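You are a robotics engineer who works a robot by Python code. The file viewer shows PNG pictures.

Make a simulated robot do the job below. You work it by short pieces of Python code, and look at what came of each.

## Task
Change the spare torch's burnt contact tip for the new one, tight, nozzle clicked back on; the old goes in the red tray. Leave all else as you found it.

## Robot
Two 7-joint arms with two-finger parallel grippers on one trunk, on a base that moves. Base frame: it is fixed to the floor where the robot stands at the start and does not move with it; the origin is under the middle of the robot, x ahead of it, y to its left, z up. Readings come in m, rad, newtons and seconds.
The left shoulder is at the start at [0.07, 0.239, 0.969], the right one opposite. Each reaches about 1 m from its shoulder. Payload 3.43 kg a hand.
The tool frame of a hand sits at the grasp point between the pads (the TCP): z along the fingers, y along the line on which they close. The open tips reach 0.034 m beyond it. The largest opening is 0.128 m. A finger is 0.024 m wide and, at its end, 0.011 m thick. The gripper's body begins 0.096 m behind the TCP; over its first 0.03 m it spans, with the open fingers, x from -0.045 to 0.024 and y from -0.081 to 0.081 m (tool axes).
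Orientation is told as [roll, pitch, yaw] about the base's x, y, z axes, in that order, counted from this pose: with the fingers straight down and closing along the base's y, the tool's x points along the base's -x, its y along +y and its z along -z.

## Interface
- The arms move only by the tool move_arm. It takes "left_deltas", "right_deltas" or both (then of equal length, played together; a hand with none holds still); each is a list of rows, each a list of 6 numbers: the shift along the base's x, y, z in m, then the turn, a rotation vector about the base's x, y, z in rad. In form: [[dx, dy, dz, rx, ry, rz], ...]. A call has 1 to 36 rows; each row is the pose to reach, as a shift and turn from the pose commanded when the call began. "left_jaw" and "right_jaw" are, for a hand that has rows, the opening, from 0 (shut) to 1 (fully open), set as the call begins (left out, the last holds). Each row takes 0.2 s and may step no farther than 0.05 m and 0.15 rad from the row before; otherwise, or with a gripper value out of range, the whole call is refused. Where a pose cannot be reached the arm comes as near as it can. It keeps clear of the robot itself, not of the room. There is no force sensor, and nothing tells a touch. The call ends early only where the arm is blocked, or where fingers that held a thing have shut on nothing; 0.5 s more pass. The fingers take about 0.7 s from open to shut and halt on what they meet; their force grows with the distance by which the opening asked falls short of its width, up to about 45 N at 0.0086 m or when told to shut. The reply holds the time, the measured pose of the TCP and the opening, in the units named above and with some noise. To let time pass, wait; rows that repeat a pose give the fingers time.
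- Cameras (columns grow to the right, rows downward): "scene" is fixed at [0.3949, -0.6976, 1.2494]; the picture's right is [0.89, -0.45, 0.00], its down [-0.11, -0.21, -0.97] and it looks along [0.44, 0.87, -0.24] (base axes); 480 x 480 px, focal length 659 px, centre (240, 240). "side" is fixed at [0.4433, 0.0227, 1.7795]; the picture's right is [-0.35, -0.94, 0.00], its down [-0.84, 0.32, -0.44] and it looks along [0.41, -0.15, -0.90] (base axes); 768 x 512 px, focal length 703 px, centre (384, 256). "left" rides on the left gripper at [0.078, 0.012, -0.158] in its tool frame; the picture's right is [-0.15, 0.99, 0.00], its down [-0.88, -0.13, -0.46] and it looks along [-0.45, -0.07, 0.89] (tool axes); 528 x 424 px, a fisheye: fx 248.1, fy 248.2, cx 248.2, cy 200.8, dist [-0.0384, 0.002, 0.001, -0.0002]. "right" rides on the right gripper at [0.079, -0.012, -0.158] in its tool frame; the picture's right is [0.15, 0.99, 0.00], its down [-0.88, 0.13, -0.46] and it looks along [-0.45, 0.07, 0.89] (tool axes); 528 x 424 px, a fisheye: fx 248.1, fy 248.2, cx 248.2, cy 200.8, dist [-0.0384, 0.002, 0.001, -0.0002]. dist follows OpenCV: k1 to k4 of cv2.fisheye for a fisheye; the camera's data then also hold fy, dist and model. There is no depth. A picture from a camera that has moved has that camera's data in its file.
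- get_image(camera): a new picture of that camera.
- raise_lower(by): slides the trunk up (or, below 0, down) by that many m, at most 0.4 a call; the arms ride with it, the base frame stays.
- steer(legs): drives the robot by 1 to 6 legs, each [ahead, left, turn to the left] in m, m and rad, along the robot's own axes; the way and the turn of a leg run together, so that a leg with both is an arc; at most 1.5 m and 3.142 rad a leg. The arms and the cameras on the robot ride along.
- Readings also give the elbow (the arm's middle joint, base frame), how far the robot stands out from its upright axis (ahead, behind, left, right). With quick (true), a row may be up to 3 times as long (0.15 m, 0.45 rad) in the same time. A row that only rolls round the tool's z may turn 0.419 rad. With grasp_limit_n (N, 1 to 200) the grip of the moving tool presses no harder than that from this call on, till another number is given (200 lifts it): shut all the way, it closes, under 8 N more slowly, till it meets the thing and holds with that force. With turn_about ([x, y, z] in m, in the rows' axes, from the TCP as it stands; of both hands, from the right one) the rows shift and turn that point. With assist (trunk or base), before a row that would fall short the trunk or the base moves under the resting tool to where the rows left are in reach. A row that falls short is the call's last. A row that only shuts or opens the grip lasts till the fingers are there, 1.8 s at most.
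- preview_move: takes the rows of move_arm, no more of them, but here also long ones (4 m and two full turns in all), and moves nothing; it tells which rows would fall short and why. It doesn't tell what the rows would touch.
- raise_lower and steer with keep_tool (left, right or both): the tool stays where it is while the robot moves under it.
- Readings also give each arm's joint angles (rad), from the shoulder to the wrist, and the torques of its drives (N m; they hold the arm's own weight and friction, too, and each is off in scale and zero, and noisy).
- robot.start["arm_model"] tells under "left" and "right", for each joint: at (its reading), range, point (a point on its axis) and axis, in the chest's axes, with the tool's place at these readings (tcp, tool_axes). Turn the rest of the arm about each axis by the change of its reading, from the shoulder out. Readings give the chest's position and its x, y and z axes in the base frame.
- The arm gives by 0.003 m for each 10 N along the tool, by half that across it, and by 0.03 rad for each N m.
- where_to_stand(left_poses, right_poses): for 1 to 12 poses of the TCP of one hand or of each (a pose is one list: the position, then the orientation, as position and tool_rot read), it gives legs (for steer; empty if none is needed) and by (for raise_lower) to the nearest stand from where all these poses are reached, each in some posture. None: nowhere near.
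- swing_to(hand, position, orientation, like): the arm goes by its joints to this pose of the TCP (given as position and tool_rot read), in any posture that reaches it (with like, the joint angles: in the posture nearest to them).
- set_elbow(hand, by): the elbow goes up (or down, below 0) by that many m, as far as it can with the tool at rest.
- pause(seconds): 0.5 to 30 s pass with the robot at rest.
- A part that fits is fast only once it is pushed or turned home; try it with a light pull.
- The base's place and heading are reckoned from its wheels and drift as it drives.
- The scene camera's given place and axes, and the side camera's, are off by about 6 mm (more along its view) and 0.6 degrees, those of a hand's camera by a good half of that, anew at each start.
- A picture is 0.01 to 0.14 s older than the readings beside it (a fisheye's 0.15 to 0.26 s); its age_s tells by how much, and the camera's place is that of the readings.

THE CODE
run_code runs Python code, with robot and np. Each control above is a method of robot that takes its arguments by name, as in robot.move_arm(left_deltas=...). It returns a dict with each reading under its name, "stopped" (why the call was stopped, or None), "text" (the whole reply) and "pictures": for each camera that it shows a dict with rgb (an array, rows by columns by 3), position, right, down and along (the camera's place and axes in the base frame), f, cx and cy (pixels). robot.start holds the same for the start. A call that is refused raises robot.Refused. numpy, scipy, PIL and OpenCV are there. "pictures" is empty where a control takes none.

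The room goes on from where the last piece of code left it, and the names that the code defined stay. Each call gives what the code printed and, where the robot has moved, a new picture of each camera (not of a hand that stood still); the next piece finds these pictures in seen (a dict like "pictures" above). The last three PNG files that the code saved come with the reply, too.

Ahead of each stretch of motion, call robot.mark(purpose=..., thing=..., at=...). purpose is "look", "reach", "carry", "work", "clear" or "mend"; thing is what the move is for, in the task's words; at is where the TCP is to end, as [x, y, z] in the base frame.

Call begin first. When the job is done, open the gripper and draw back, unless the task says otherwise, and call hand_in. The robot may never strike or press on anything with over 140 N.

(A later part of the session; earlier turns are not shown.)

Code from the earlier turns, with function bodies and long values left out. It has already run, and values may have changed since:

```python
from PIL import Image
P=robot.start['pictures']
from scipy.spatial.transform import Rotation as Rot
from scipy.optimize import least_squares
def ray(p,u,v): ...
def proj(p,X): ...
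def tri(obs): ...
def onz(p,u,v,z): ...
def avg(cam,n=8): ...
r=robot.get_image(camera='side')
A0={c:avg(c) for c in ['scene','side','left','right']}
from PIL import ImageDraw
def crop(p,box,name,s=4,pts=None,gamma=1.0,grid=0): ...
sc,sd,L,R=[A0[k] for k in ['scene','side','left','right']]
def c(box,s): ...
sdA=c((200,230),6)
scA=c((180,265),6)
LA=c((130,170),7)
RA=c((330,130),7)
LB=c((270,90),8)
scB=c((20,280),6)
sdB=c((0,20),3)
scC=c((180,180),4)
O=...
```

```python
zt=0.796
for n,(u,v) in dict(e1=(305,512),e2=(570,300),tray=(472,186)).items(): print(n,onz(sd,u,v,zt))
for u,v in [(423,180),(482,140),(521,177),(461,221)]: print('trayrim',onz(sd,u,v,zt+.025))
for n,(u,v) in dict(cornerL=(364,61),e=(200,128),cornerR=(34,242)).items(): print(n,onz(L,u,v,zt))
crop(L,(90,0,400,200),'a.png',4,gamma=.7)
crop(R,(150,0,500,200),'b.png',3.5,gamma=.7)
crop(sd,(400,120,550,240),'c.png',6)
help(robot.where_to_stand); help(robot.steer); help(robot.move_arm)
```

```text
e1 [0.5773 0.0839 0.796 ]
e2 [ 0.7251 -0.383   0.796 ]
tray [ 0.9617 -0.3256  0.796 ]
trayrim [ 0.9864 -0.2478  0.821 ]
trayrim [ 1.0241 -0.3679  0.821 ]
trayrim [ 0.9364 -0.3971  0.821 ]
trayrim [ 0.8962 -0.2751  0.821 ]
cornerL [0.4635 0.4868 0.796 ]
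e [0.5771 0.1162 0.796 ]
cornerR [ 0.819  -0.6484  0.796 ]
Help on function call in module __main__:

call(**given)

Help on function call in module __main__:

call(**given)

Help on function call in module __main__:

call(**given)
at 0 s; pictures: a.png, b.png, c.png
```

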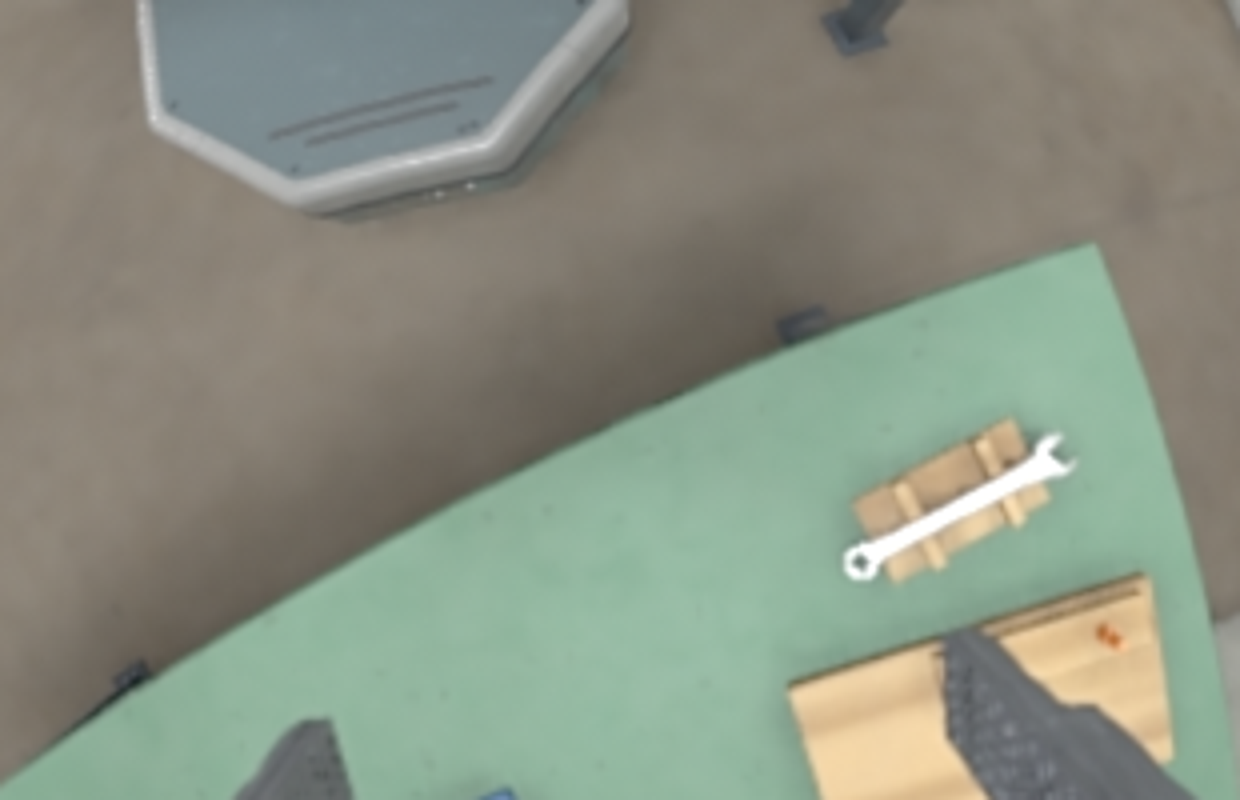

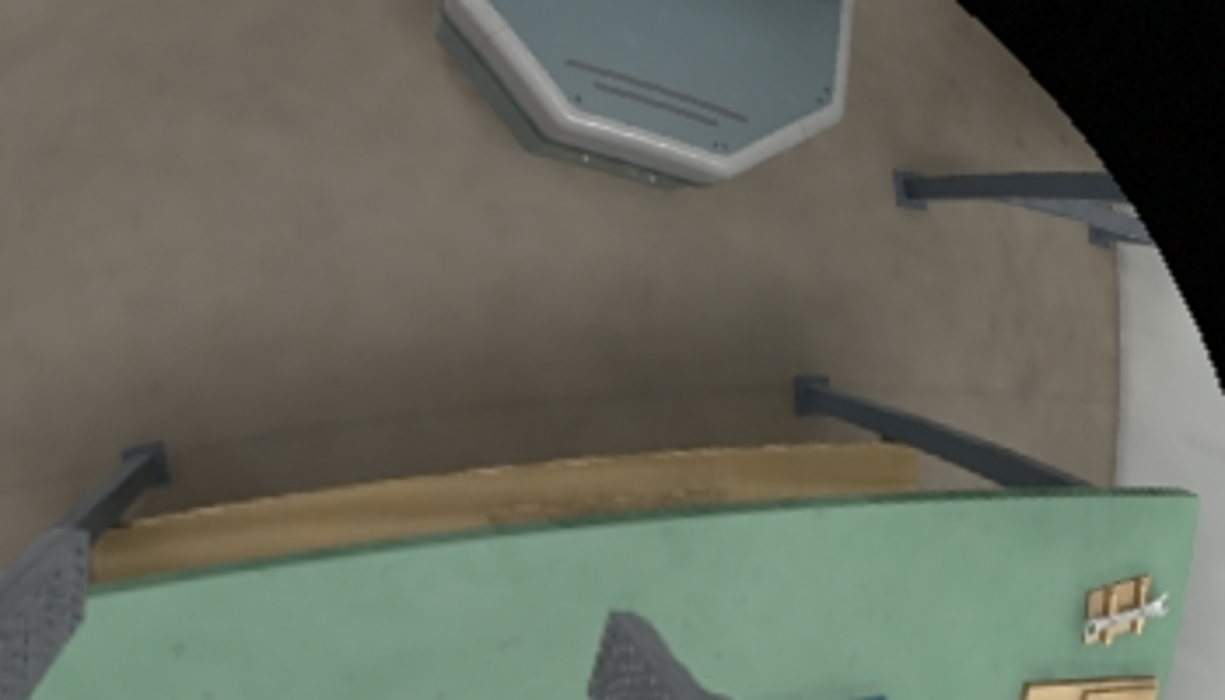

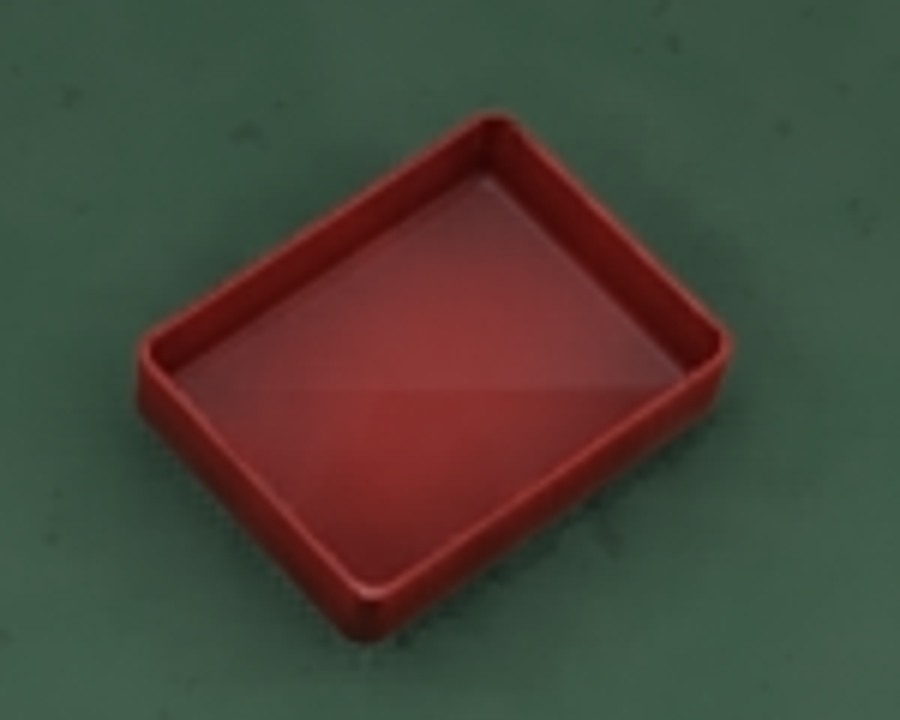

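```python
La=c((90,0),4);Ra=c((150,0),3.5)
for n,l,r_ in [('baseFR',(290,205),(565,135)),('baseFL',(495,160),(728,178)),('legL',(803,327),(811,395)),('otherleg',(855,33),(910,190))]:
    print(n,tri([(L,*La(*l)),(R,*Ra(*r_))]))
AM=robot.start['arm_model']
R0=np.diag([-1.,1,-1])
def Rt(rpy): return Rot.from_euler('xyz',rpy).as_matrix()@R0
def rpy_of(M): return Rot.from_matrix(M@R0.T).as_euler('xyz')
def fk(h,q,full=False):
    m=AM[h];Rr=np.eye(3);t=np.zeros(3);pts=[];axs=[]
    for i in range(7):
        a=np.array(m['axis'][i]);a/=np.linalg.norm(a);p=np.array(m['point'][i])
        pts.append(Rr@p+t);axs.append(Rr@a)
        Ri=Rot.from_rotvec(a*(q[i]-m['at'][i])).as_matrix()
        t=Rr@(p-Ri@p)+t;Rr=Rr@Ri
    P_=Rr@np.array(m['tcp'])+t;T=Rr@np.array(m['tool_axes']).T
    return (P_,T,np.array(pts),np.array(axs)) if full else (P_,T)
def ik(h,P_,T,base,q0):
    Rb=Rot.from_euler('z',base[3]).as_matrix();Pc=Rb.T@(np.array(P_)-base[:3]);Tc=Rb.T@T
    rg=np.array(AM[h]['range']);q0=np.clip(q0,rg[:,0]+.01,rg[:,1]-.01)
    def f(q):
        p,t=fk(h,q);return np.r_[(p-Pc)*100,Rot.from_matrix(t@Tc.T).as_rotvec()*30,(q-q0)*.03]
    s=least_squares(f,q0,bounds=(rg[:,0],rg[:,1]));p,t,pts,_=fk(h,s.x,True)
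    return s.x,np.linalg.norm(s.fun[:6]),Rb@pts[3]+base[:3]
for base in [np.array([.22,.06,1.2,.3]),np.array([.22,.06,1.3,.3]),np.array([.22,.03,1.25,.2])]:
  print(base)
  for h,n,P_,yaw in [('right','noz',(.827,-.035,1.0),.3),('right','nozup',(.827,-.035,1.1),.3),('right','tray',(.95,-.31,.85),.3),('right','new',(.68,.473,.86),.8),('left','span',(.60,.39,.84),.39),('left','span',(.60,.39,.84),.39-1.57),('left','use',(.79,.04,1.0),.39)]:
    q,e,el=ik(h,P_,Rt([0,0,yaw]),base,np.array(AM[h]['at']));print(h,n,q.round(2),round(e,2),el.round(2))
```

```text
baseFR (array([ 0.2821, -0.1038,  0.2613]), [array([0.3, 1.1]), array([ 0.2, -1.1])])
baseFL (array([0.2783, 0.1179, 0.2517]), [array([-0.1, -0.5]), array([-0.1,  0.4])])
legL (array([0.5199, 0.4497, 0.0024]), [array([0.2, 1.3]), array([ 0.2, -1.1])])
otherleg (array([0.0927, 0.5805, 0.002 ]), [array([-0. , -0.1]), array([-0. ,  0.1])])
[0.22 0.06 1.2  0.3 ]
right noz [ 1.96  0.84 -2.01  1.95 -1.38  1.35 -2.1 ] 0.0 [ 0.72 -0.35  1.31]
right nozup [ 2.12  0.82 -1.97  1.89 -1.21  1.48 -2.16] 0.0 [ 0.7  -0.35  1.36]
right tray [ 1.74  1.11 -2.17  1.41 -1.41  1.15 -2.9 ] 0.0 [ 0.67 -0.44  1.22]
right new [ 1.59 -0.4  -1.98  0.96 -1.31  1.24 -2.33] 0.0 [0.66 0.15 1.2 ]
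left span [ 1.5   0.79 -1.87  2.19 -1.82  1.32 -1.6 ] 0.0 [0.44 0.67 1.17]
left span [ 1.98  0.48 -2.57  2.2  -1.75  0.73 -3.  ] 0.34 [0.51 0.59 1.33]
left use [ 1.82 -0.16 -1.8   1.36 -1.27  1.36 -1.59] 0.0 [0.63 0.33 1.3 ]
[0.22 0.06 1.3  0.3 ]
right noz [ 1.77  0.83 -2.04  1.94 -1.56  1.23 -2.06] 0.0 [ 0.74 -0.34  1.35]
right nozup [ 1.96  0.84 -2.01  1.95 -1.38  1.35 -2.1 ] 0.0 [ 0.72 -0.35  1.41]
right tray [ 1.53  1.03 -2.17  1.29 -1.39  0.96 -2.94] 0.0 [ 0.69 -0.42  1.27]
right new [ 1.21 -0.4  -1.65  0.79 -1.85  1.39 -2.41] 0.0 [0.64 0.15 1.17]
left span [ 1.3   0.75 -1.91  2.06 -2.01  1.23 -1.62] 0.0 [0.44 0.66 1.2 ]
left span [ 1.65  0.56 -2.42  2.06 -1.95  0.84 -3.  ] 0.0 [0.51 0.62 1.31]
left use [ 1.65 -0.18 -1.86  1.35 -1.42  1.29 -1.56] 0.0 [0.64 0.33 1.32]
[0.22 0.03 1.25 0.2 ]
right noz [ 1.82  0.63 -1.98  1.85 -1.43  1.27 -2.09] 0.0 [ 0.73 -0.34  1.33]
right nozup [ 1.99  0.63 -1.95  1.82 -1.26  1.38 -2.14] 0.0 [ 0.71 -0.35  1.39]
right tray [ 1.59  0.89 -2.11  1.3  -1.4   1.08 -2.88] 0.0 [ 0.68 -0.44  1.24]
right new [ 1.24 -0.4  -1.57  0.97 -1.9   1.41 -2.36] 5.01 [0.65 0.07 1.13]
left span [ 1.42  0.96 -1.94  2.19 -1.94  1.23 -1.64] 0.0 [0.43 0.66 1.2 ]
left span [ 1.85  0.71 -2.57  2.19 -1.92  0.8  -3.  ] 0.33 [0.51 0.61 1.32]
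left use [ 1.73  0.02 -1.83  1.52 -1.39  1.33 -1.5 ] 0.0 [0.66 0.34 1.31]
at 0 s; pictures: none, as the robot has not moved
```

```python
print('wall',onz(L,430,100,0),onz(L,405,20,0))
robot.mark(purpose='reach',thing='nozzle',at=[0.899,-0.034,1.154])
r=robot.steer(legs=[[0.214,0.038,0.33]]);print(r['text'])
r=robot.raise_lower(by=0.22,keep_tool='both');print(r['text'])
```

```text
wall [0.6167 1.3853 0.    ] [0.1001 1.2338 0.    ]
time_s: 2.3
left_position: [0.6864, 0.4669, 1.1477]
left_tool_rot: [0.002, 0.003, 0.329]
left_gripper_width: 0.1279
left_joint angles: [2.311, 0.518, -1.662, 1.269, -1.012, 2.011, -2.29]
left_joint torques: [25.75, -0.66, 10.59, -2.86, 0.12, 0.32, 0.23]
left_elbow: [0.4114, 0.5915, 1.2292]
right_position: [0.9009, -0.0293, 1.1539]
right_tool_rot: [0.0, 0.004, 0.327]
right_gripper_width: 0.1278
right_joint angles: [2.37, 0.555, -1.89, 1.042, -1.042, 2.011, -2.644]
right_joint torques: [25.33, -6.55, 6.14, -4.27, 0.05, 0.02, -0.17]
right_elbow: [0.672, -0.2263, 1.2329]
trunk travel left (down, up): [-0.449, 0.491]
robot x, y, heading: [0.205, 0.0741, 0.327]
stands out: [0.68, 0.299, 0.5, 0.519]
chest position: [0.2112, 0.0734, 0.9683]
chest axes: [[0.9464, 0.323, -0.0047], [-0.323, 0.9464, 0.0], [0.0045, 0.0015, 1.0]]
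time_s: 6.1
left_position: [0.6865, 0.467, 1.1474]
left_tool_rot: [0.004, 0.003, 0.329]
left_gripper_width: 0.1279
left_joint angles: [2.066, 0.7, -1.749, 1.754, -1.176, 1.648, -2.105]
left_joint torques: [25.32, 0.35, 13.61, -2.46, 0.02, 0.07, 0.25]
left_elbow: [0.408, 0.6592, 1.3496]
right_position: [0.9015, -0.0301, 1.1538]
right_tool_rot: [0.0, 0.002, 0.327]
right_gripper_width: 0.1278
right_joint angles: [2.171, 0.782, -1.96, 1.573, -1.159, 1.623, -2.423]
right_joint torques: [24.19, -5.92, 8.39, -3.79, -0.05, -0.14, -0.2]
right_elbow: [0.704, -0.3049, 1.362]
trunk travel left (down, up): [-0.669, 0.271]
robot x, y, heading: [0.205, 0.0741, 0.327]
stands out: [0.678, 0.299, 0.568, 0.605]
chest position: [0.2121, 0.0758, 1.1874]
chest axes: [[0.9465, 0.3227, -0.0041], [-0.3227, 0.9465, 0.0003], [0.004, 0.0011, 1.0]]
at 6 s; pictures: scene, right, left, side
```

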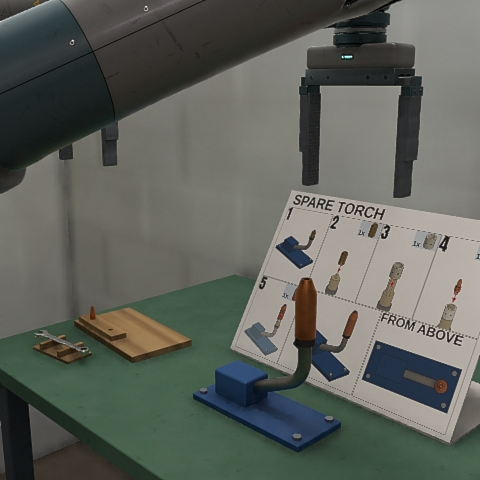

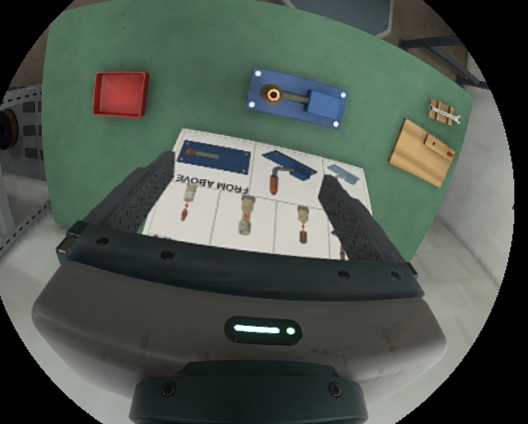

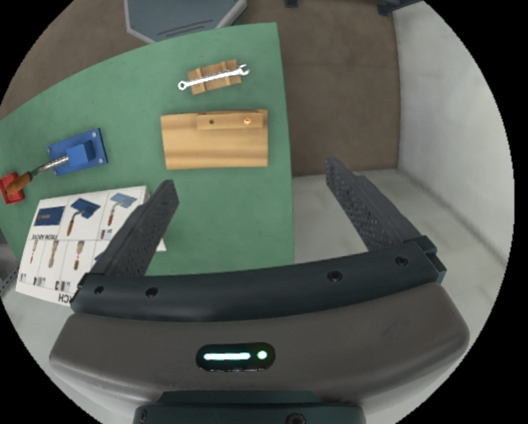

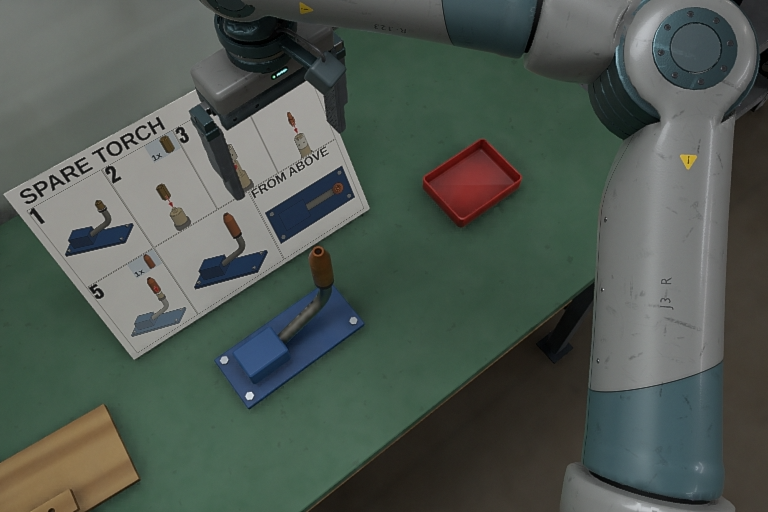

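```python
r=robot.get_image(camera='right');print(r.keys())
ps=[robot.get_image(camera='right')['pictures']['right'] for i in range(6)]
for p in ps: print(p['position'],p['along'])
def avg(cam,n=8):
    ps=[robot.get_image(camera=cam)['pictures'][cam] for i in range(n)]
    p=dict(ps[0])
    for k in ['rgb','position','right','down','along']: p[k]=np.mean([np.asarray(q[k],float) for q in ps],0)
    p['cam']=cam
    return p
A1={k:avg(k,12) for k in ['scene','side','left','right']}
crop(A1['right'],(170,55,380,195),'a.png',6)
crop(A1['left'],(150,45,290,185),'b.png',8)
crop(A1['left'],(0,110,170,260),'c.png',7)
```

```text
dict_keys(['stopped', 'text', 'taken', 'pictures'])
[ 0.8297 -0.0666  1.3103] [ 0.4041  0.2075 -0.8908]
[ 0.8297 -0.0666  1.3103] [ 0.4041  0.2075 -0.8908]
[ 0.8297 -0.0666  1.3103] [ 0.4041  0.2075 -0.8908]
[ 0.8297 -0.0666  1.3103] [ 0.4041  0.2075 -0.8908]
[ 0.8297 -0.0666  1.3103] [ 0.4041  0.2075 -0.8908]
[ 0.8297 -0.0666  1.3103] [ 0.4041  0.2075 -0.8908]
at 6 s; pictures: a.png, b.png, c.png
```

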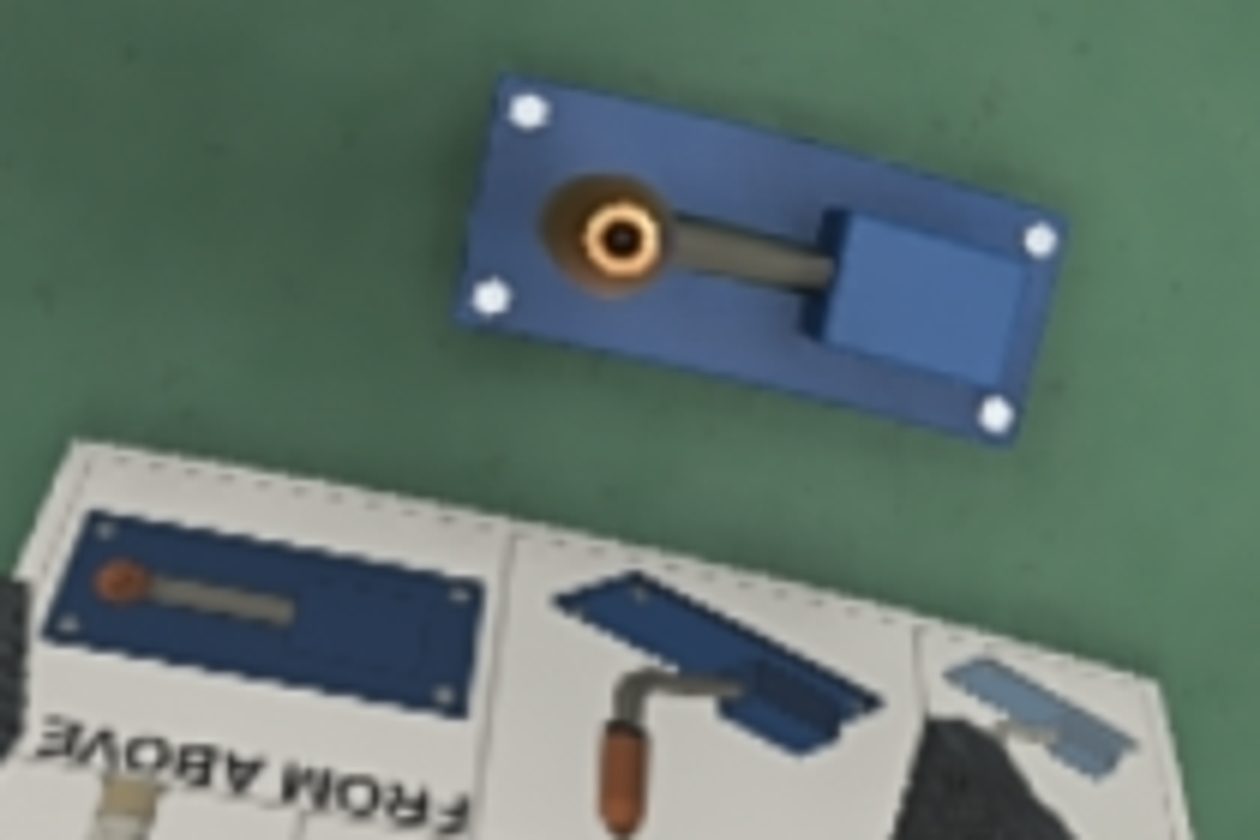

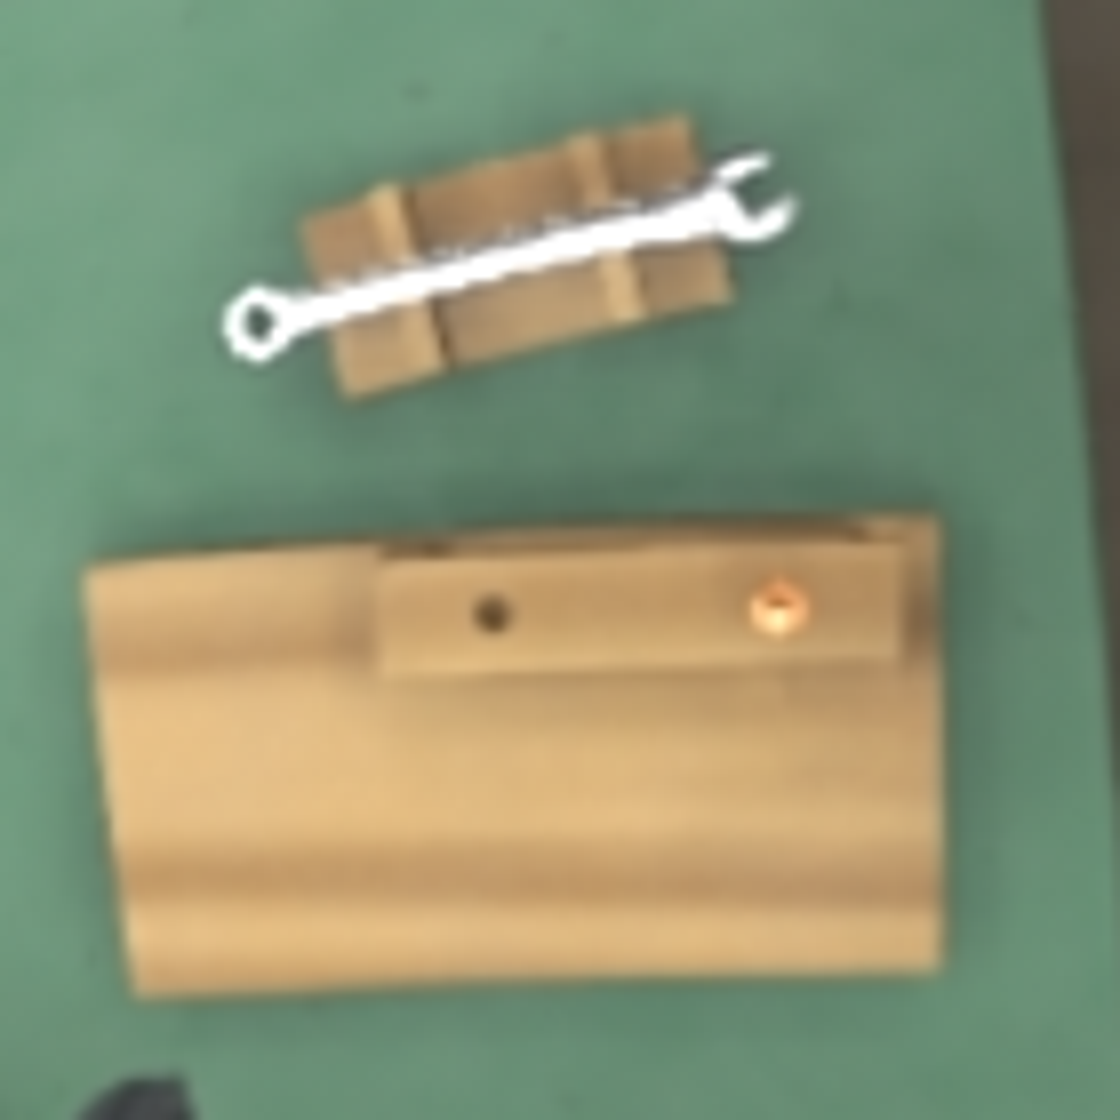

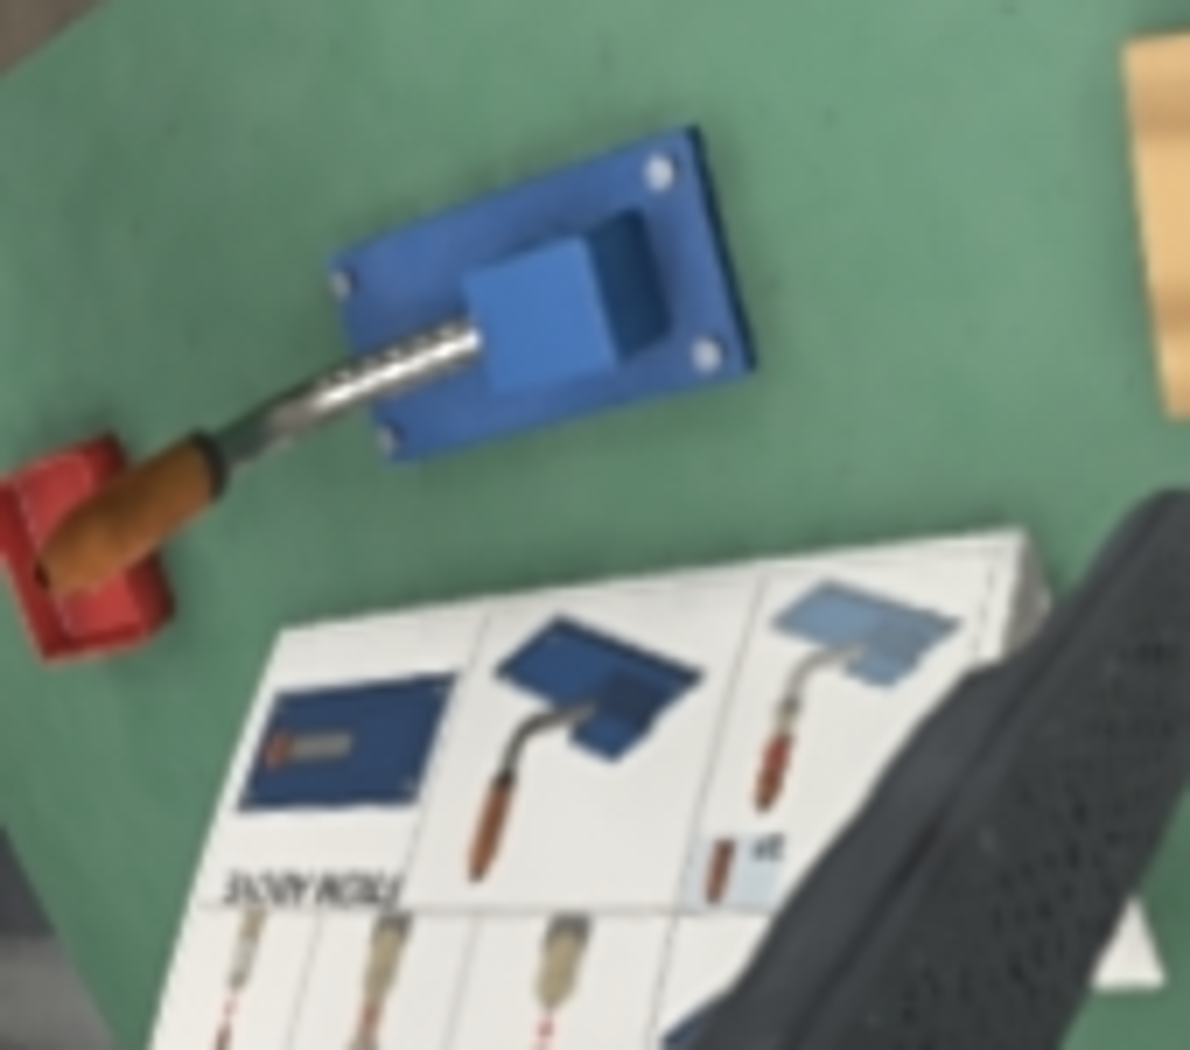

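```python
crop(A1['right'],(370,85,480,195),'a.png',10)
crop(A1['scene'],(280,40,440,210),'b.png',7,gamma=.7)
crop(A1['side'],(0,392,160,512),'c.png',7)
```

```text
at 6 s; pictures: a.png, b.png, c.png
```

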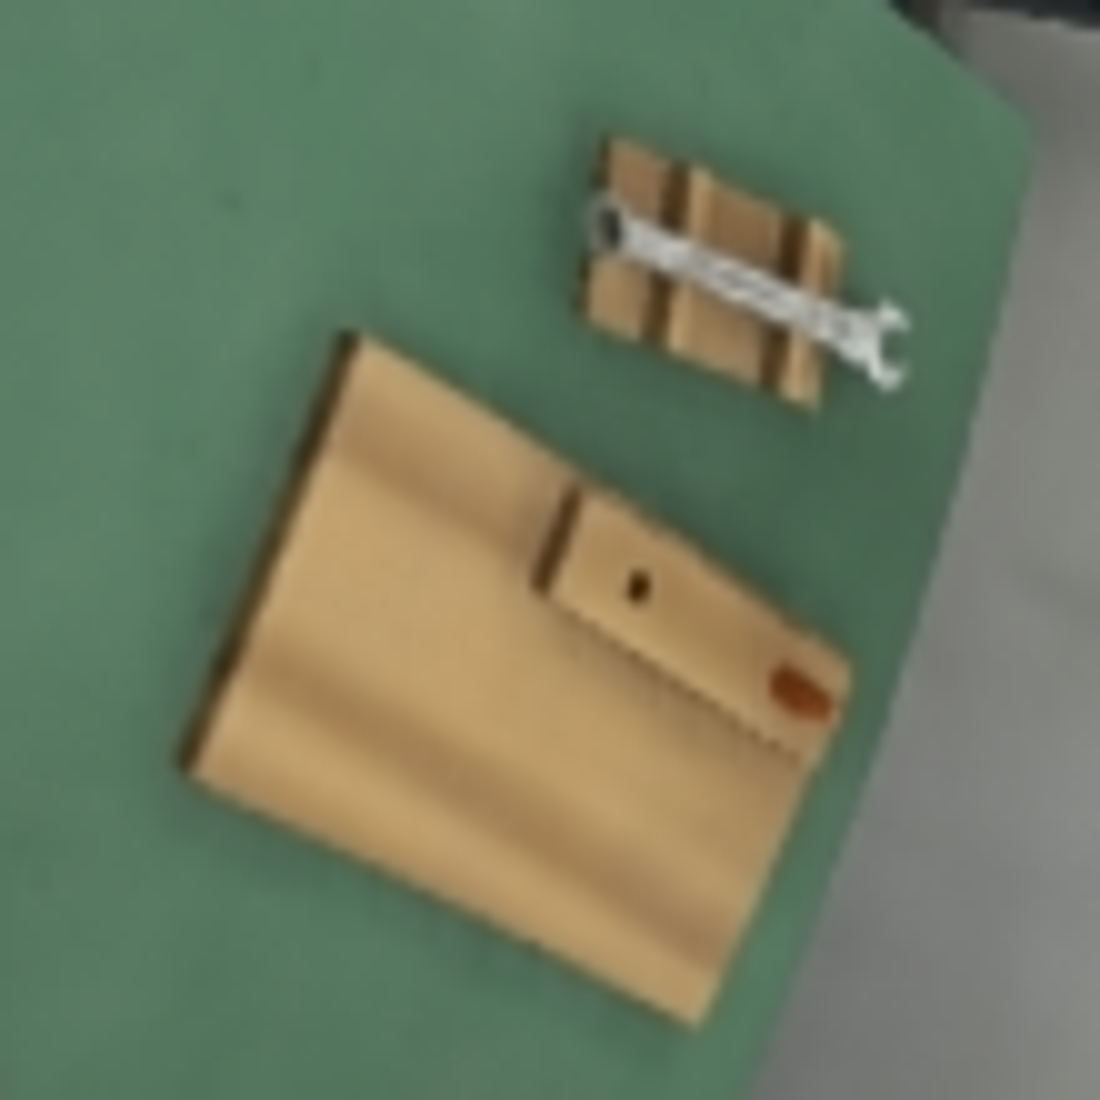

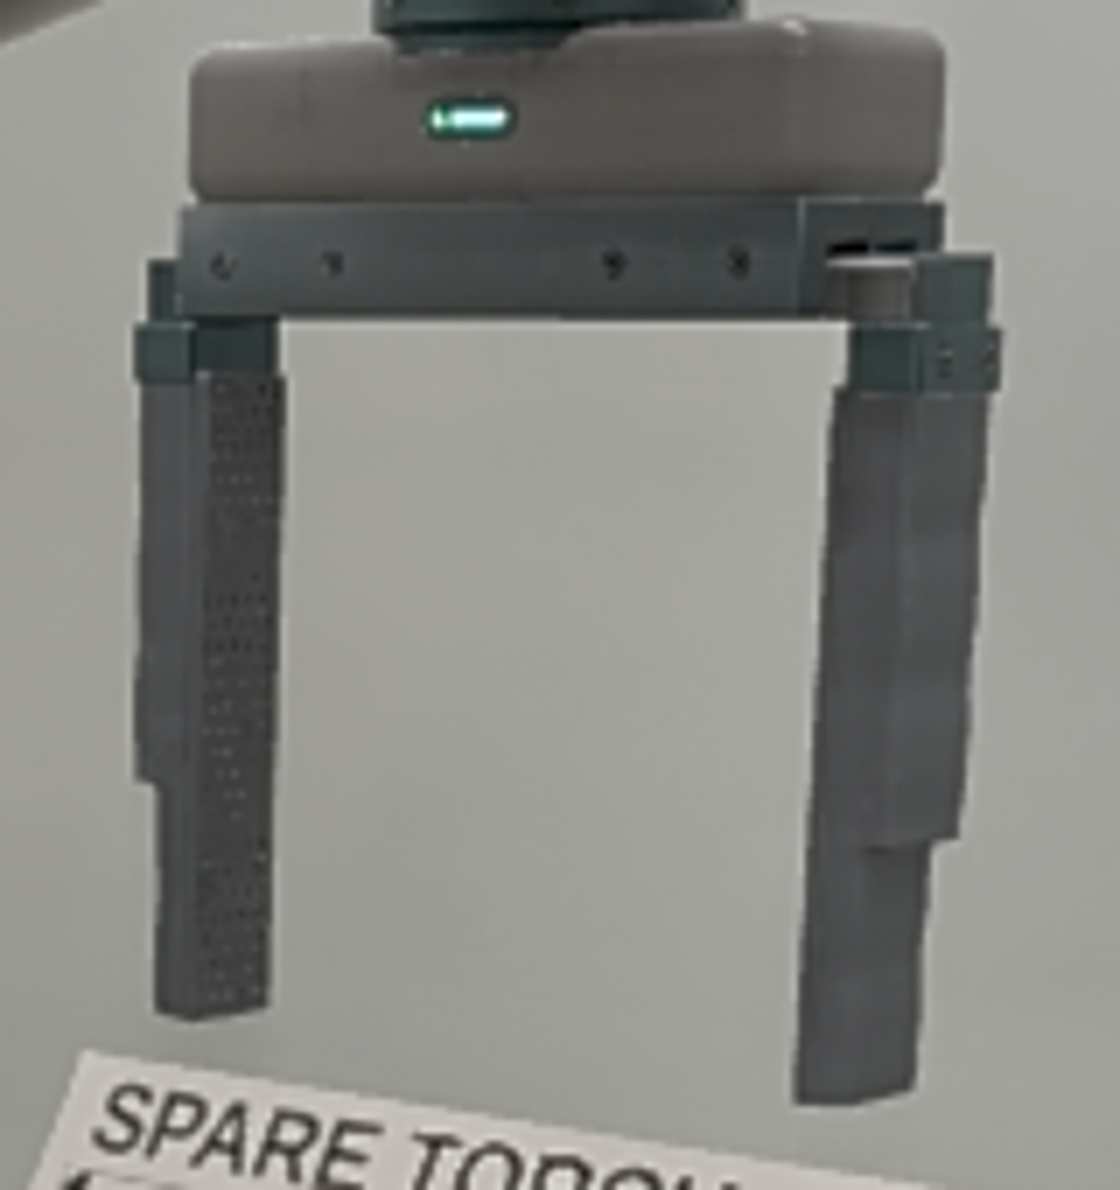

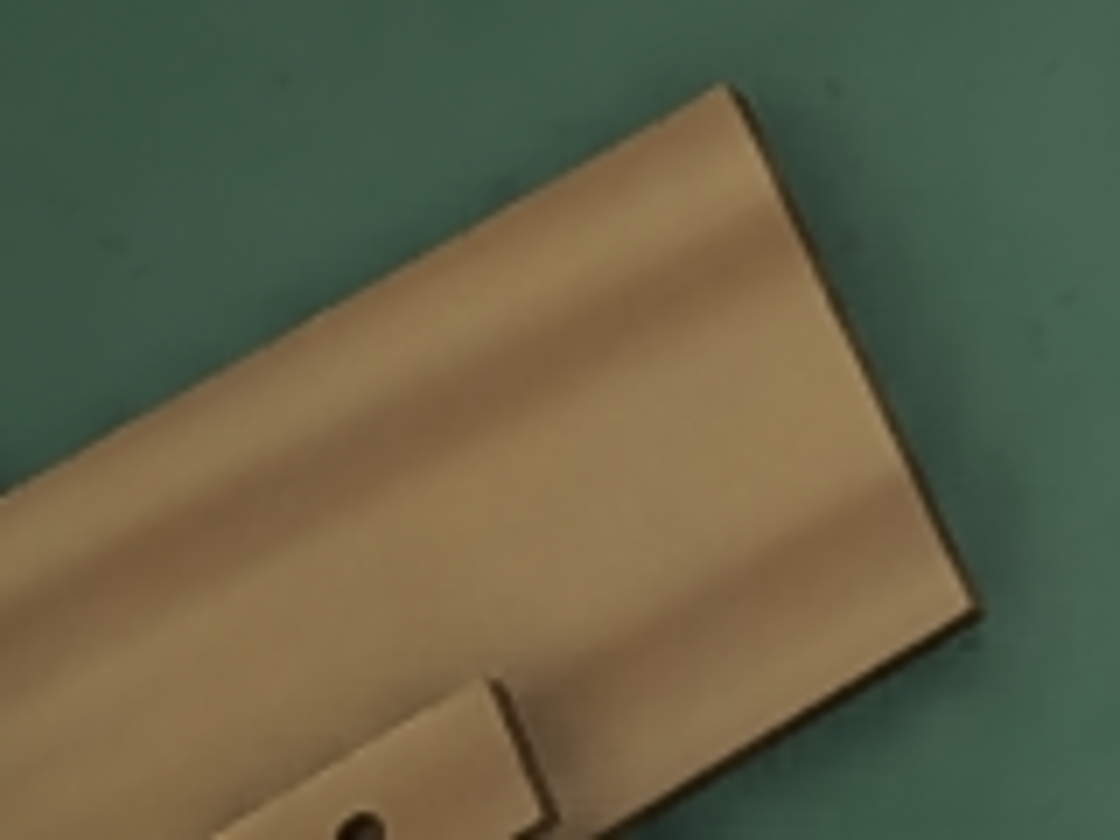

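```python
def hstack(ims,name):
    W=sum(i.width for i in ims);H=max(i.height for i in ims);o=Image.new('RGB',(W,H));x=0
    for i in ims:o.paste(i,(x,0));x+=i.width
    o.save(name)
def camR(p): return np.stack([p['right'],p['down'],p['along']],1)
for h,rd,p in [('left',([0.5807,0.2176,1.1496],[0,.003,.003]),P['left']),('left',([0.6865,0.467,1.1474],[.004,.003,.329]),A1['left']),('right',([0.6218,-0.3224,1.1544],[-.002,.002,-.001]),P['right']),('right',([0.9015,-0.0301,1.1538],[0,.002,.327]),A1['right'])]:
    T=Rt(rd[1]);print(h,T.T@(p['position']-rd[0]),(T.T@camR(p)).T.ravel())
hstack([crop(A1['right'],(145,140,195,200),None,12,gamma=.7),crop(A0['right'],(305,165,355,225),None,12,gamma=.7)],'a.png')
hstack([crop(A1['left'],(145,170,195,230),None,12,gamma=.7),crop(A1['left'],(310,145,360,205),None,12,gamma=.7)],'b.png')
crop(A1['side'],(185,20,365,210),'c.png',6,gamma=.7)
```

```text
left [ 0.0787  0.0122 -0.1585] [-0.1472  0.9891 -0.     -0.8792 -0.1309 -0.458  -0.4531 -0.0674  0.8889]
left [ 0.079   0.0114 -0.1591] [-0.1465  0.9892  0.0031 -0.8802 -0.1289 -0.4569 -0.4515 -0.0696  0.8896]
right [ 0.0788 -0.0105 -0.158 ] [ 0.1472  0.9891 -0.0019 -0.879   0.1299 -0.4588 -0.4535  0.0692  0.8886]
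right [ 0.08   -0.0115 -0.1563] [ 0.1479  0.989   0.0008 -0.8801  0.132  -0.4561 -0.4511  0.0667  0.8899]
at 6 s; pictures: a.png, b.png, c.png
```

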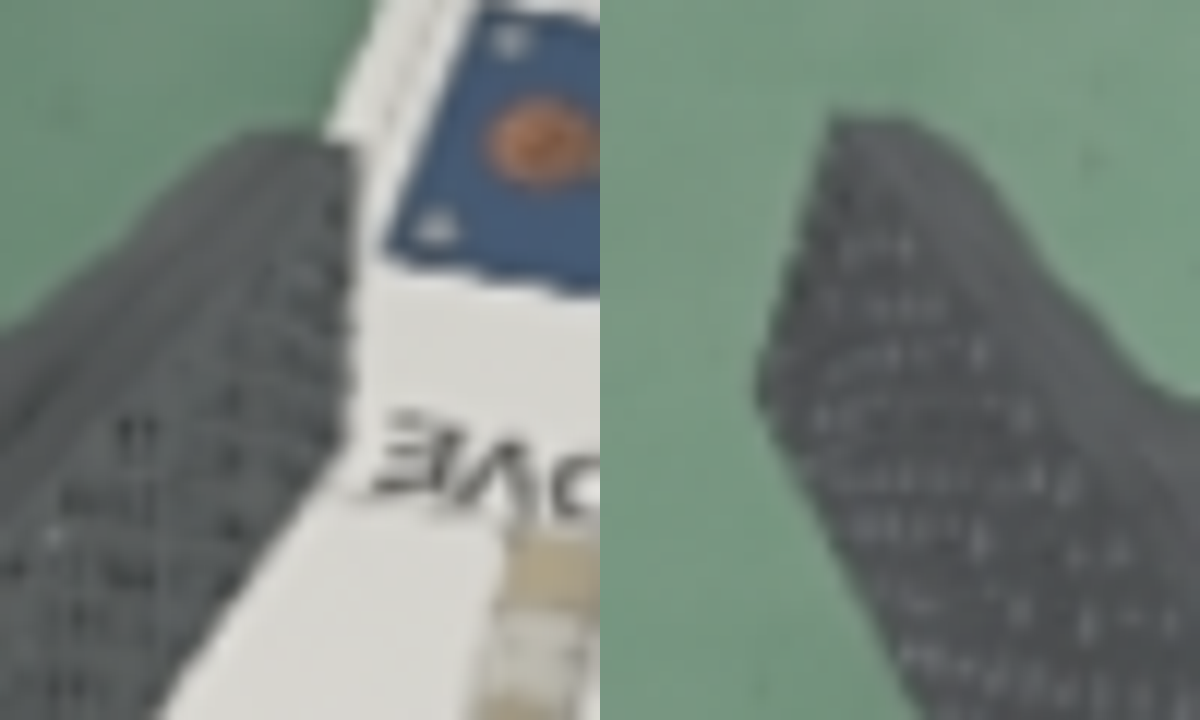

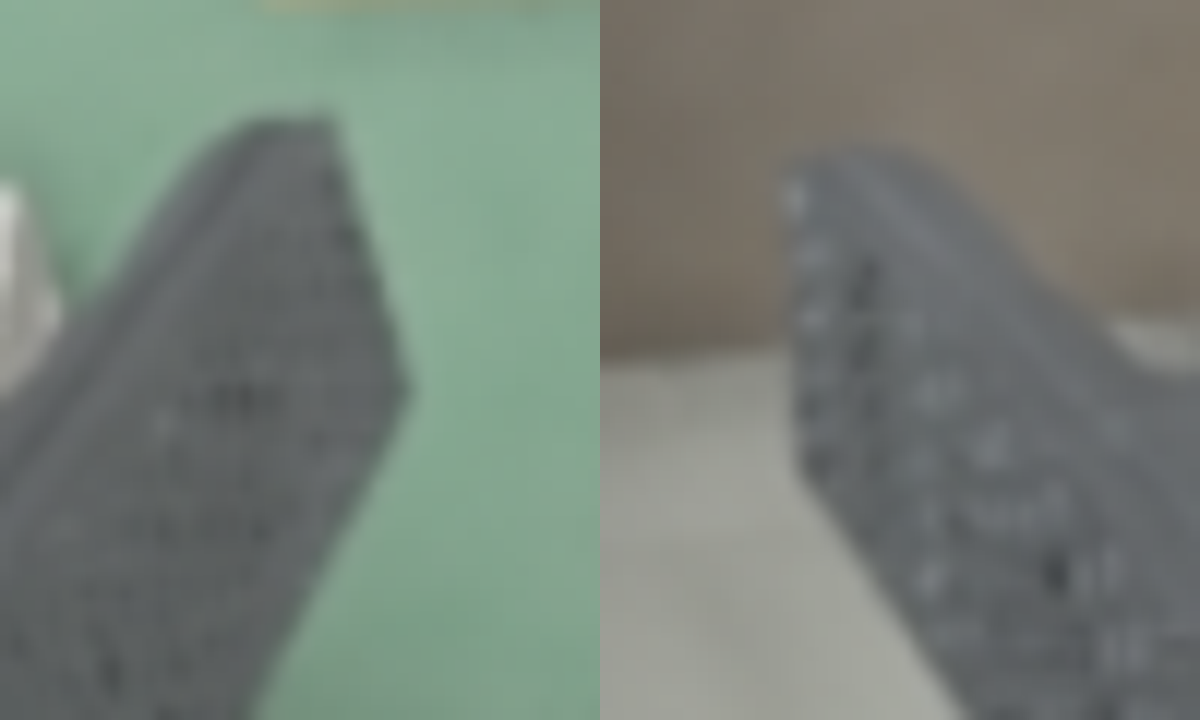

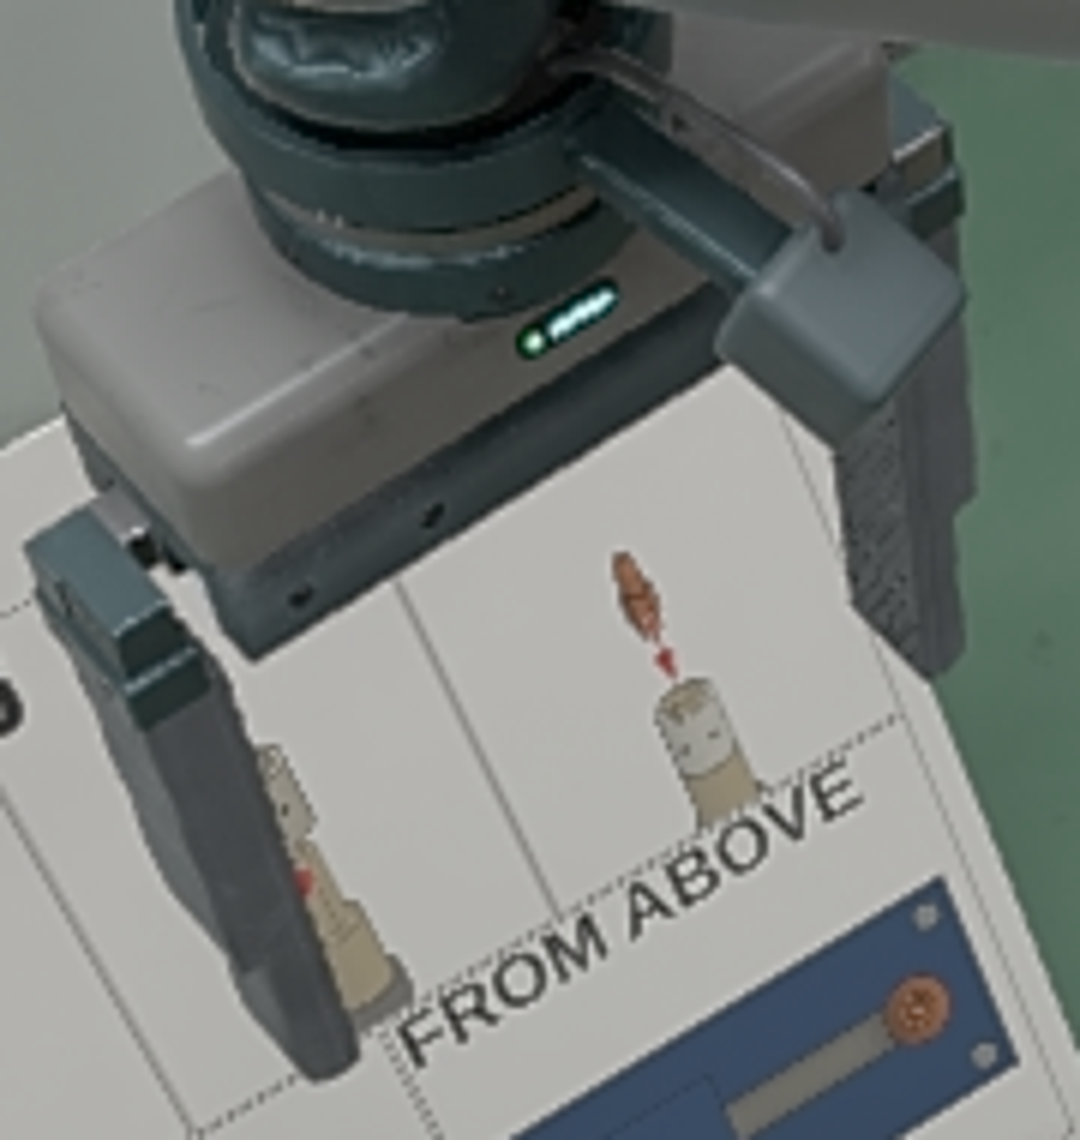

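```python
def mkHE(s):
    r_=np.array([-s*.1474,.9891,0]);r_/=np.linalg.norm(r_);a=np.array([-.4522,-s*.0674,.8893]);a-=r_*(a@r_);a/=np.linalg.norm(a)
    return np.array([.0785,s*.0117,-.158]),np.stack([r_,np.cross(a,r_),a],1)
HE={'left':mkHE(1),'right':mkHE(-1)}
def orth(M):
    u,_,v=np.linalg.svd(M);return u@v
def toolpose(p,h):
    T=orth(camR(p))@HE[h][1].T;return p['position']-T@HE[h][0],T
VIEWS={'L0':('left',A0['left'],True),'R0':('right',A0['right'],True),'L1':('left',A1['left'],False),'R1':('right',A1['right'],False)}
FIX={'scene':A0['scene'],'side':A0['side']}
OBS=[] # (view, point, u,v,sigma, frame)
def ob(view,pt,uv,s=.4,frame=None): OBS.append((view,pt,uv[0],uv[1],s,frame))
for k,o in O.items():
    if k in('openend',):continue
    for a,u,v in o:
        ob({'left':'L0','right':'R0'}.get(a,a),k,(u,v),.25 if k[:4] in('bolt','nozt') and a!='right' else (1 if k=='newtop' and a!='scene' else .55))
f_=c((170,55),6)
for k,xy,s in [('boltFR',(529,111),.2),('boltBR',(490,297),.2),('boltFL',(1040,240),.2),('boltBL',(995,414),.2),('noztop',(622,238),.2),('sheetBR',(75,438),.5),('sheetBL',(1158,681),.5),('plateFR',(502,72),.5),('plateFL',(1070,219),.5),('faA',(90,509),.5),('faB',(42,637),.5),('faC',(466,719),.5),('faD',(486,583),.5)]: ob('R1',k,f_(*xy),s)
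ob('scene','boltBR',scA(895,919),.3)
for k,a,b in [('faA',(1066,530),(1070,933)),('faB',(1027,437),(1127,758)),('faC',(795,577),(785,642)),('faD',(843,671),(729,797))]: ob('side',k,sdB(*a),.5);ob('scene',k,scC(*b),.5)
f_=c((150,45),8)
for k,xy,s in [('ring',(259,323),.3),('boardFR',(84,570),.5),('boardBR',(134,999),.5),('boardBL',(943,972),.5),('boardFL',(940,515),.5),('hole2',(492,613),.25),('newtop',(779,610),.4)]: ob('L1',k,f_(*xy),s)
f_=c((0,110),7)
for k,xy,s in [('boltFL',(658,172),.3),('boltBL',(706,355),.3),('boltFR',(339,282),.4),('boltBR',(387,438),.4),('noztop',(43,575),.5),('sheetBR',(281,631),.5),('sheetBL',(1022,529),.5),('faA',(275,694),.5),('faB',(236,812),.5),('faC',(419,803),.5),('faD',(458,673),.5)]: ob('L1',k,f_(*xy),s)
f_=c((370,85),10)
for k,xy,s in [('ring',(610,228),.4),('boardFR',(362,333),.5),('boardBR',(190,773),.5),('boardBL',(696,1031),.5),('hole2',(639,586),.3),('newtop',(828,705),.7)]: ob('R1',k,f_(*xy),s)
f_=c((0,392),7)
for k,xy,s in [('boardFR',(974,603),.4),('hole2',(360,835),.4)]: ob('side',k,f_(*xy),s)
# fingertip corners: f[x sign][y sign]
for v_,k,uv in [('R1','f+-',c((145,140),12)(360,143)),('R1','f--',c((145,140),12)(349,445)),('R1','f++',c((305,165),12)(232,115)),('R1','f-+',c((305,165),12)(152,397)),
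 ('L1','f+-',c((145,170),12)(333,113)),('L1','f--',c((145,170),12)(417,393)),('L1','f++',c((310,145),12)(180,162)),('L1','f-+',c((310,145),12)(198,470))]: ob(v_,k,uv,.4,v_)
f_=c((280,40),7)
for k,xy in [('f++',(200,1020)),('f-+',(268,1006)),('f+-',(794,1103))]: ob('scene',k,f_(*xy),.6,'R1')
f_=c((185,20),6)
for k,xy in [('f--',(851,603)),('f+-',(928,682)),('f++',(360,1060))]: ob('side',k,f_(*xy),.7,'R1')
TP={'f++':(1,1),'f+-':(1,-1),'f-+':(-1,1),'f--':(-1,-1)}
PT={};SOL={}
def rv(v): return Rot.from_rotvec(v).as_matrix()
def setcam(p,pos,Rm):
    q=dict(p);q['position']=pos;q['right'],q['down'],q['along']=Rm.T;return q
def tool_of(v,S):
    h,p,pre=VIEWS[v];t,T=TPOSE[v];d=S.get(v,np.zeros(6));t=t+d[:3];T=rv(d[3:])@T
    if pre:
        o=S['odo'];Ro=rv([0,0,o[2]]);t=Ro@t+[o[0],o[1],0];T=Ro@T
    return t,T
def handcam(h,t,T,S=None,p=None):
    S=S or SOL;d=S['he'+h];return setcam(p or A1[h],t+T@(HE[h][0]+d[:3]),T@rv(d[3:])@HE[h][1])
def cam_of(v,S=None):
    S=S or SOL
    if v in FIX: d=S[v];return setcam(FIX[v],FIX[v]['position']+d[:3],rv(d[3:])@camR(FIX[v]))
    return handcam(VIEWS[v][0],*tool_of(v,S),S,VIEWS[v][1])
EXTRA=[lambda S:[(S['boltFL'][2]-S[k][2])/.0002 for k in('boltFR','boltBL','boltBR')]+[(S['boardFL'][2]-S[k][2])/.0003 for k in('boardFR','boardBL','boardBR')]+[(S['sheetBL'][2]-S['sheetBR'][2])/.0003]]
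def BA(sp=.0007,sr=.0015,verbose=True):
    global SOL,TPOSE
    TPOSE={v:toolpose(p,h) for v,(h,p,_) in VIEWS.items()}
    sig={'scene':[.007]*3+[.01]*3,'side':[.007]*3+[.01]*3,'heleft':[.003]*3+[.006]*3,'heright':[.003]*3+[.006]*3,'odo':[.01,.01,.01],'fing':[.0007,.0005,.0005]}
    for v in VIEWS: sig[v]=[sp]*3+[sr]*3
    S0={k:SOL.get(k,np.zeros(len(s))) for k,s in sig.items()}
    for k in sorted({o[1] for o in OBS if o[1] not in TP}):
        if k in SOL:S0[k]=SOL[k]
        else:S0[k]=tri([(cam_of(o[0],S0),o[2],o[3]) for o in OBS if o[1]==k])[0]
    keys=list(S0);idx=np.cumsum([0]+[len(S0[k]) for k in keys])
    un=lambda x:{k:x[idx[i]:idx[i+1]] for i,k in enumerate(keys)}
    def f(x):
        S=un(x);C={v:cam_of(v,S) for v in list(FIX)+list(VIEWS)};TT={v:tool_of(v,S) for v in VIEWS};res=[]
        for v,k,u,w,s,fr in OBS:
            if k in TP:
                fg=S['fing'];X=np.array([TP[k][0]*(.012+fg[0]),TP[k][1]*(WID.get(fr,.1278)/2+fg[1]),.034+fg[2]])
            else:X=S[k]
            if fr:X=TT[fr][0]+TT[fr][1]@X
            res.append((proj(C[v],X)-[u,w])/s)
        for k,s in sig.items():res.append(S[k]/s)
        for e in EXTRA:res.append(np.array(e(S)))
        return np.concatenate(res)
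    s=least_squares(f,np.concatenate([S0[k] for k in keys]),x_scale=.001,loss='soft_l1',f_scale=2,max_nfev=25)
    SOL=un(s.x);SD=un(np.sqrt(np.diag(np.linalg.pinv(s.jac.T@s.jac))))
    print('cost',s.cost,'n',len(s.fun)-len(s.x))
    for i,o in enumerate(OBS):
        e=s.fun[2*i:2*i+2]
        if np.abs(e).max()>2.5:print(' out',o[:2],(e*o[4]).round(1))
    for k in keys:
        if verbose is True or k in verbose:print(k,SOL[k],(SD[k]*1000).round(1))
WID={}
BA()
```

```text
cost 28.303137790137782 n 158
scene [ 0.002  -0.0047  0.0043  0.0042 -0.0004 -0.002 ] [2.6 2.3 2.6 2.1 3.1 2.2]
side [ 0.0021 -0.0007 -0.002   0.0048 -0.0005 -0.0017] [2.6 2.6 2.2 2.6 3.1 2.2]
heleft [-0.0011 -0.0003  0.0025  0.0057  0.0042 -0.0007] [0.7 0.6 1.1 2.3 3.4 1.9]
heright [-0.0036 -0.0001 -0.0035  0.0035  0.     -0.0081] [0.7 0.5 1.  2.  3.1 1.8]
odo [-0.0005 -0.0013 -0.0011] [1.4 2.5 2.8]
fing [-0.0004  0.0008  0.    ] [0.1 0.3 0.5]
L0 [ 0.0001  0.     -0.0003 -0.0002  0.0001  0.0001] [0.7 0.7 0.7 1.4 1.4 1.4]
R0 [-0.0001 -0.     -0.0002 -0.0007  0.0003  0.0002] [0.7 0.7 0.7 1.3 1.5 1.3]
L1 [-0.     -0.0002 -0.0001  0.      0.0001 -0.0003] [0.6 0.7 0.7 1.4 1.4 1.3]
R1 [-0.      0.0002  0.0006  0.0007  0.0001 -0.    ] [0.6 0.7 0.7 1.3 1.4 1.3]
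boardBL [0.7678 0.5203 0.8108] [1.5 1.4 1.6]
boardBR [0.812  0.3043 0.8109] [1.3 1.  1.6]
boardFL [0.651  0.4952 0.8108] [1.4 1.3 1.6]
boardFR [0.6961 0.2796 0.8107] [1.2 0.9 1.5]
boltBL [0.8129 0.1307 0.8144] [1.1 0.8 1.3]
boltBR [ 0.8662 -0.0416  0.8145] [1.2 1.  1.3]
boltFL [0.7499 0.1113 0.8145] [1.1 0.8 1.3]
boltFR [ 0.8038 -0.0607  0.8145] [1.1 1.  1.3]
faA [ 0.9883 -0.1304  0.8344] [1.3 1.2 1.5]
faB [ 1.0164 -0.1217  0.8861] [1.3 1.2 1.4]
faC [0.9805 0.0095 0.8854] [1.2 1.  1.5]
faD [0.9515 0.0013 0.8342] [1.2 1.1 1.5]
hole2 [0.6924 0.391  0.8218] [1.2 0.9 1.6]
newtop [0.6773 0.4596 0.8457] [1.3 1.1 1.9]
noztop [ 0.8299 -0.0339  1.0121] [0.8 0.7 1. ]
plateFL [0.7358 0.1181 0.8082] [1.2 1.  1.5]
plateFR [ 0.7959 -0.0751  0.808 ] [1.3 1.1 1.5]
ring [0.6268 0.3225 0.8228] [1.2 1.  1.6]
sheetBL [0.8627 0.2529 0.8051] [1.2 1.  1.5]
sheetBR [ 0.9765 -0.1495  0.8051] [1.4 1.3 1.5]
sheetTL [1.0074 0.2944 1.0632] [1.5 1.2 1.7]
at 6 s; pictures: none, as the robot has not moved
```

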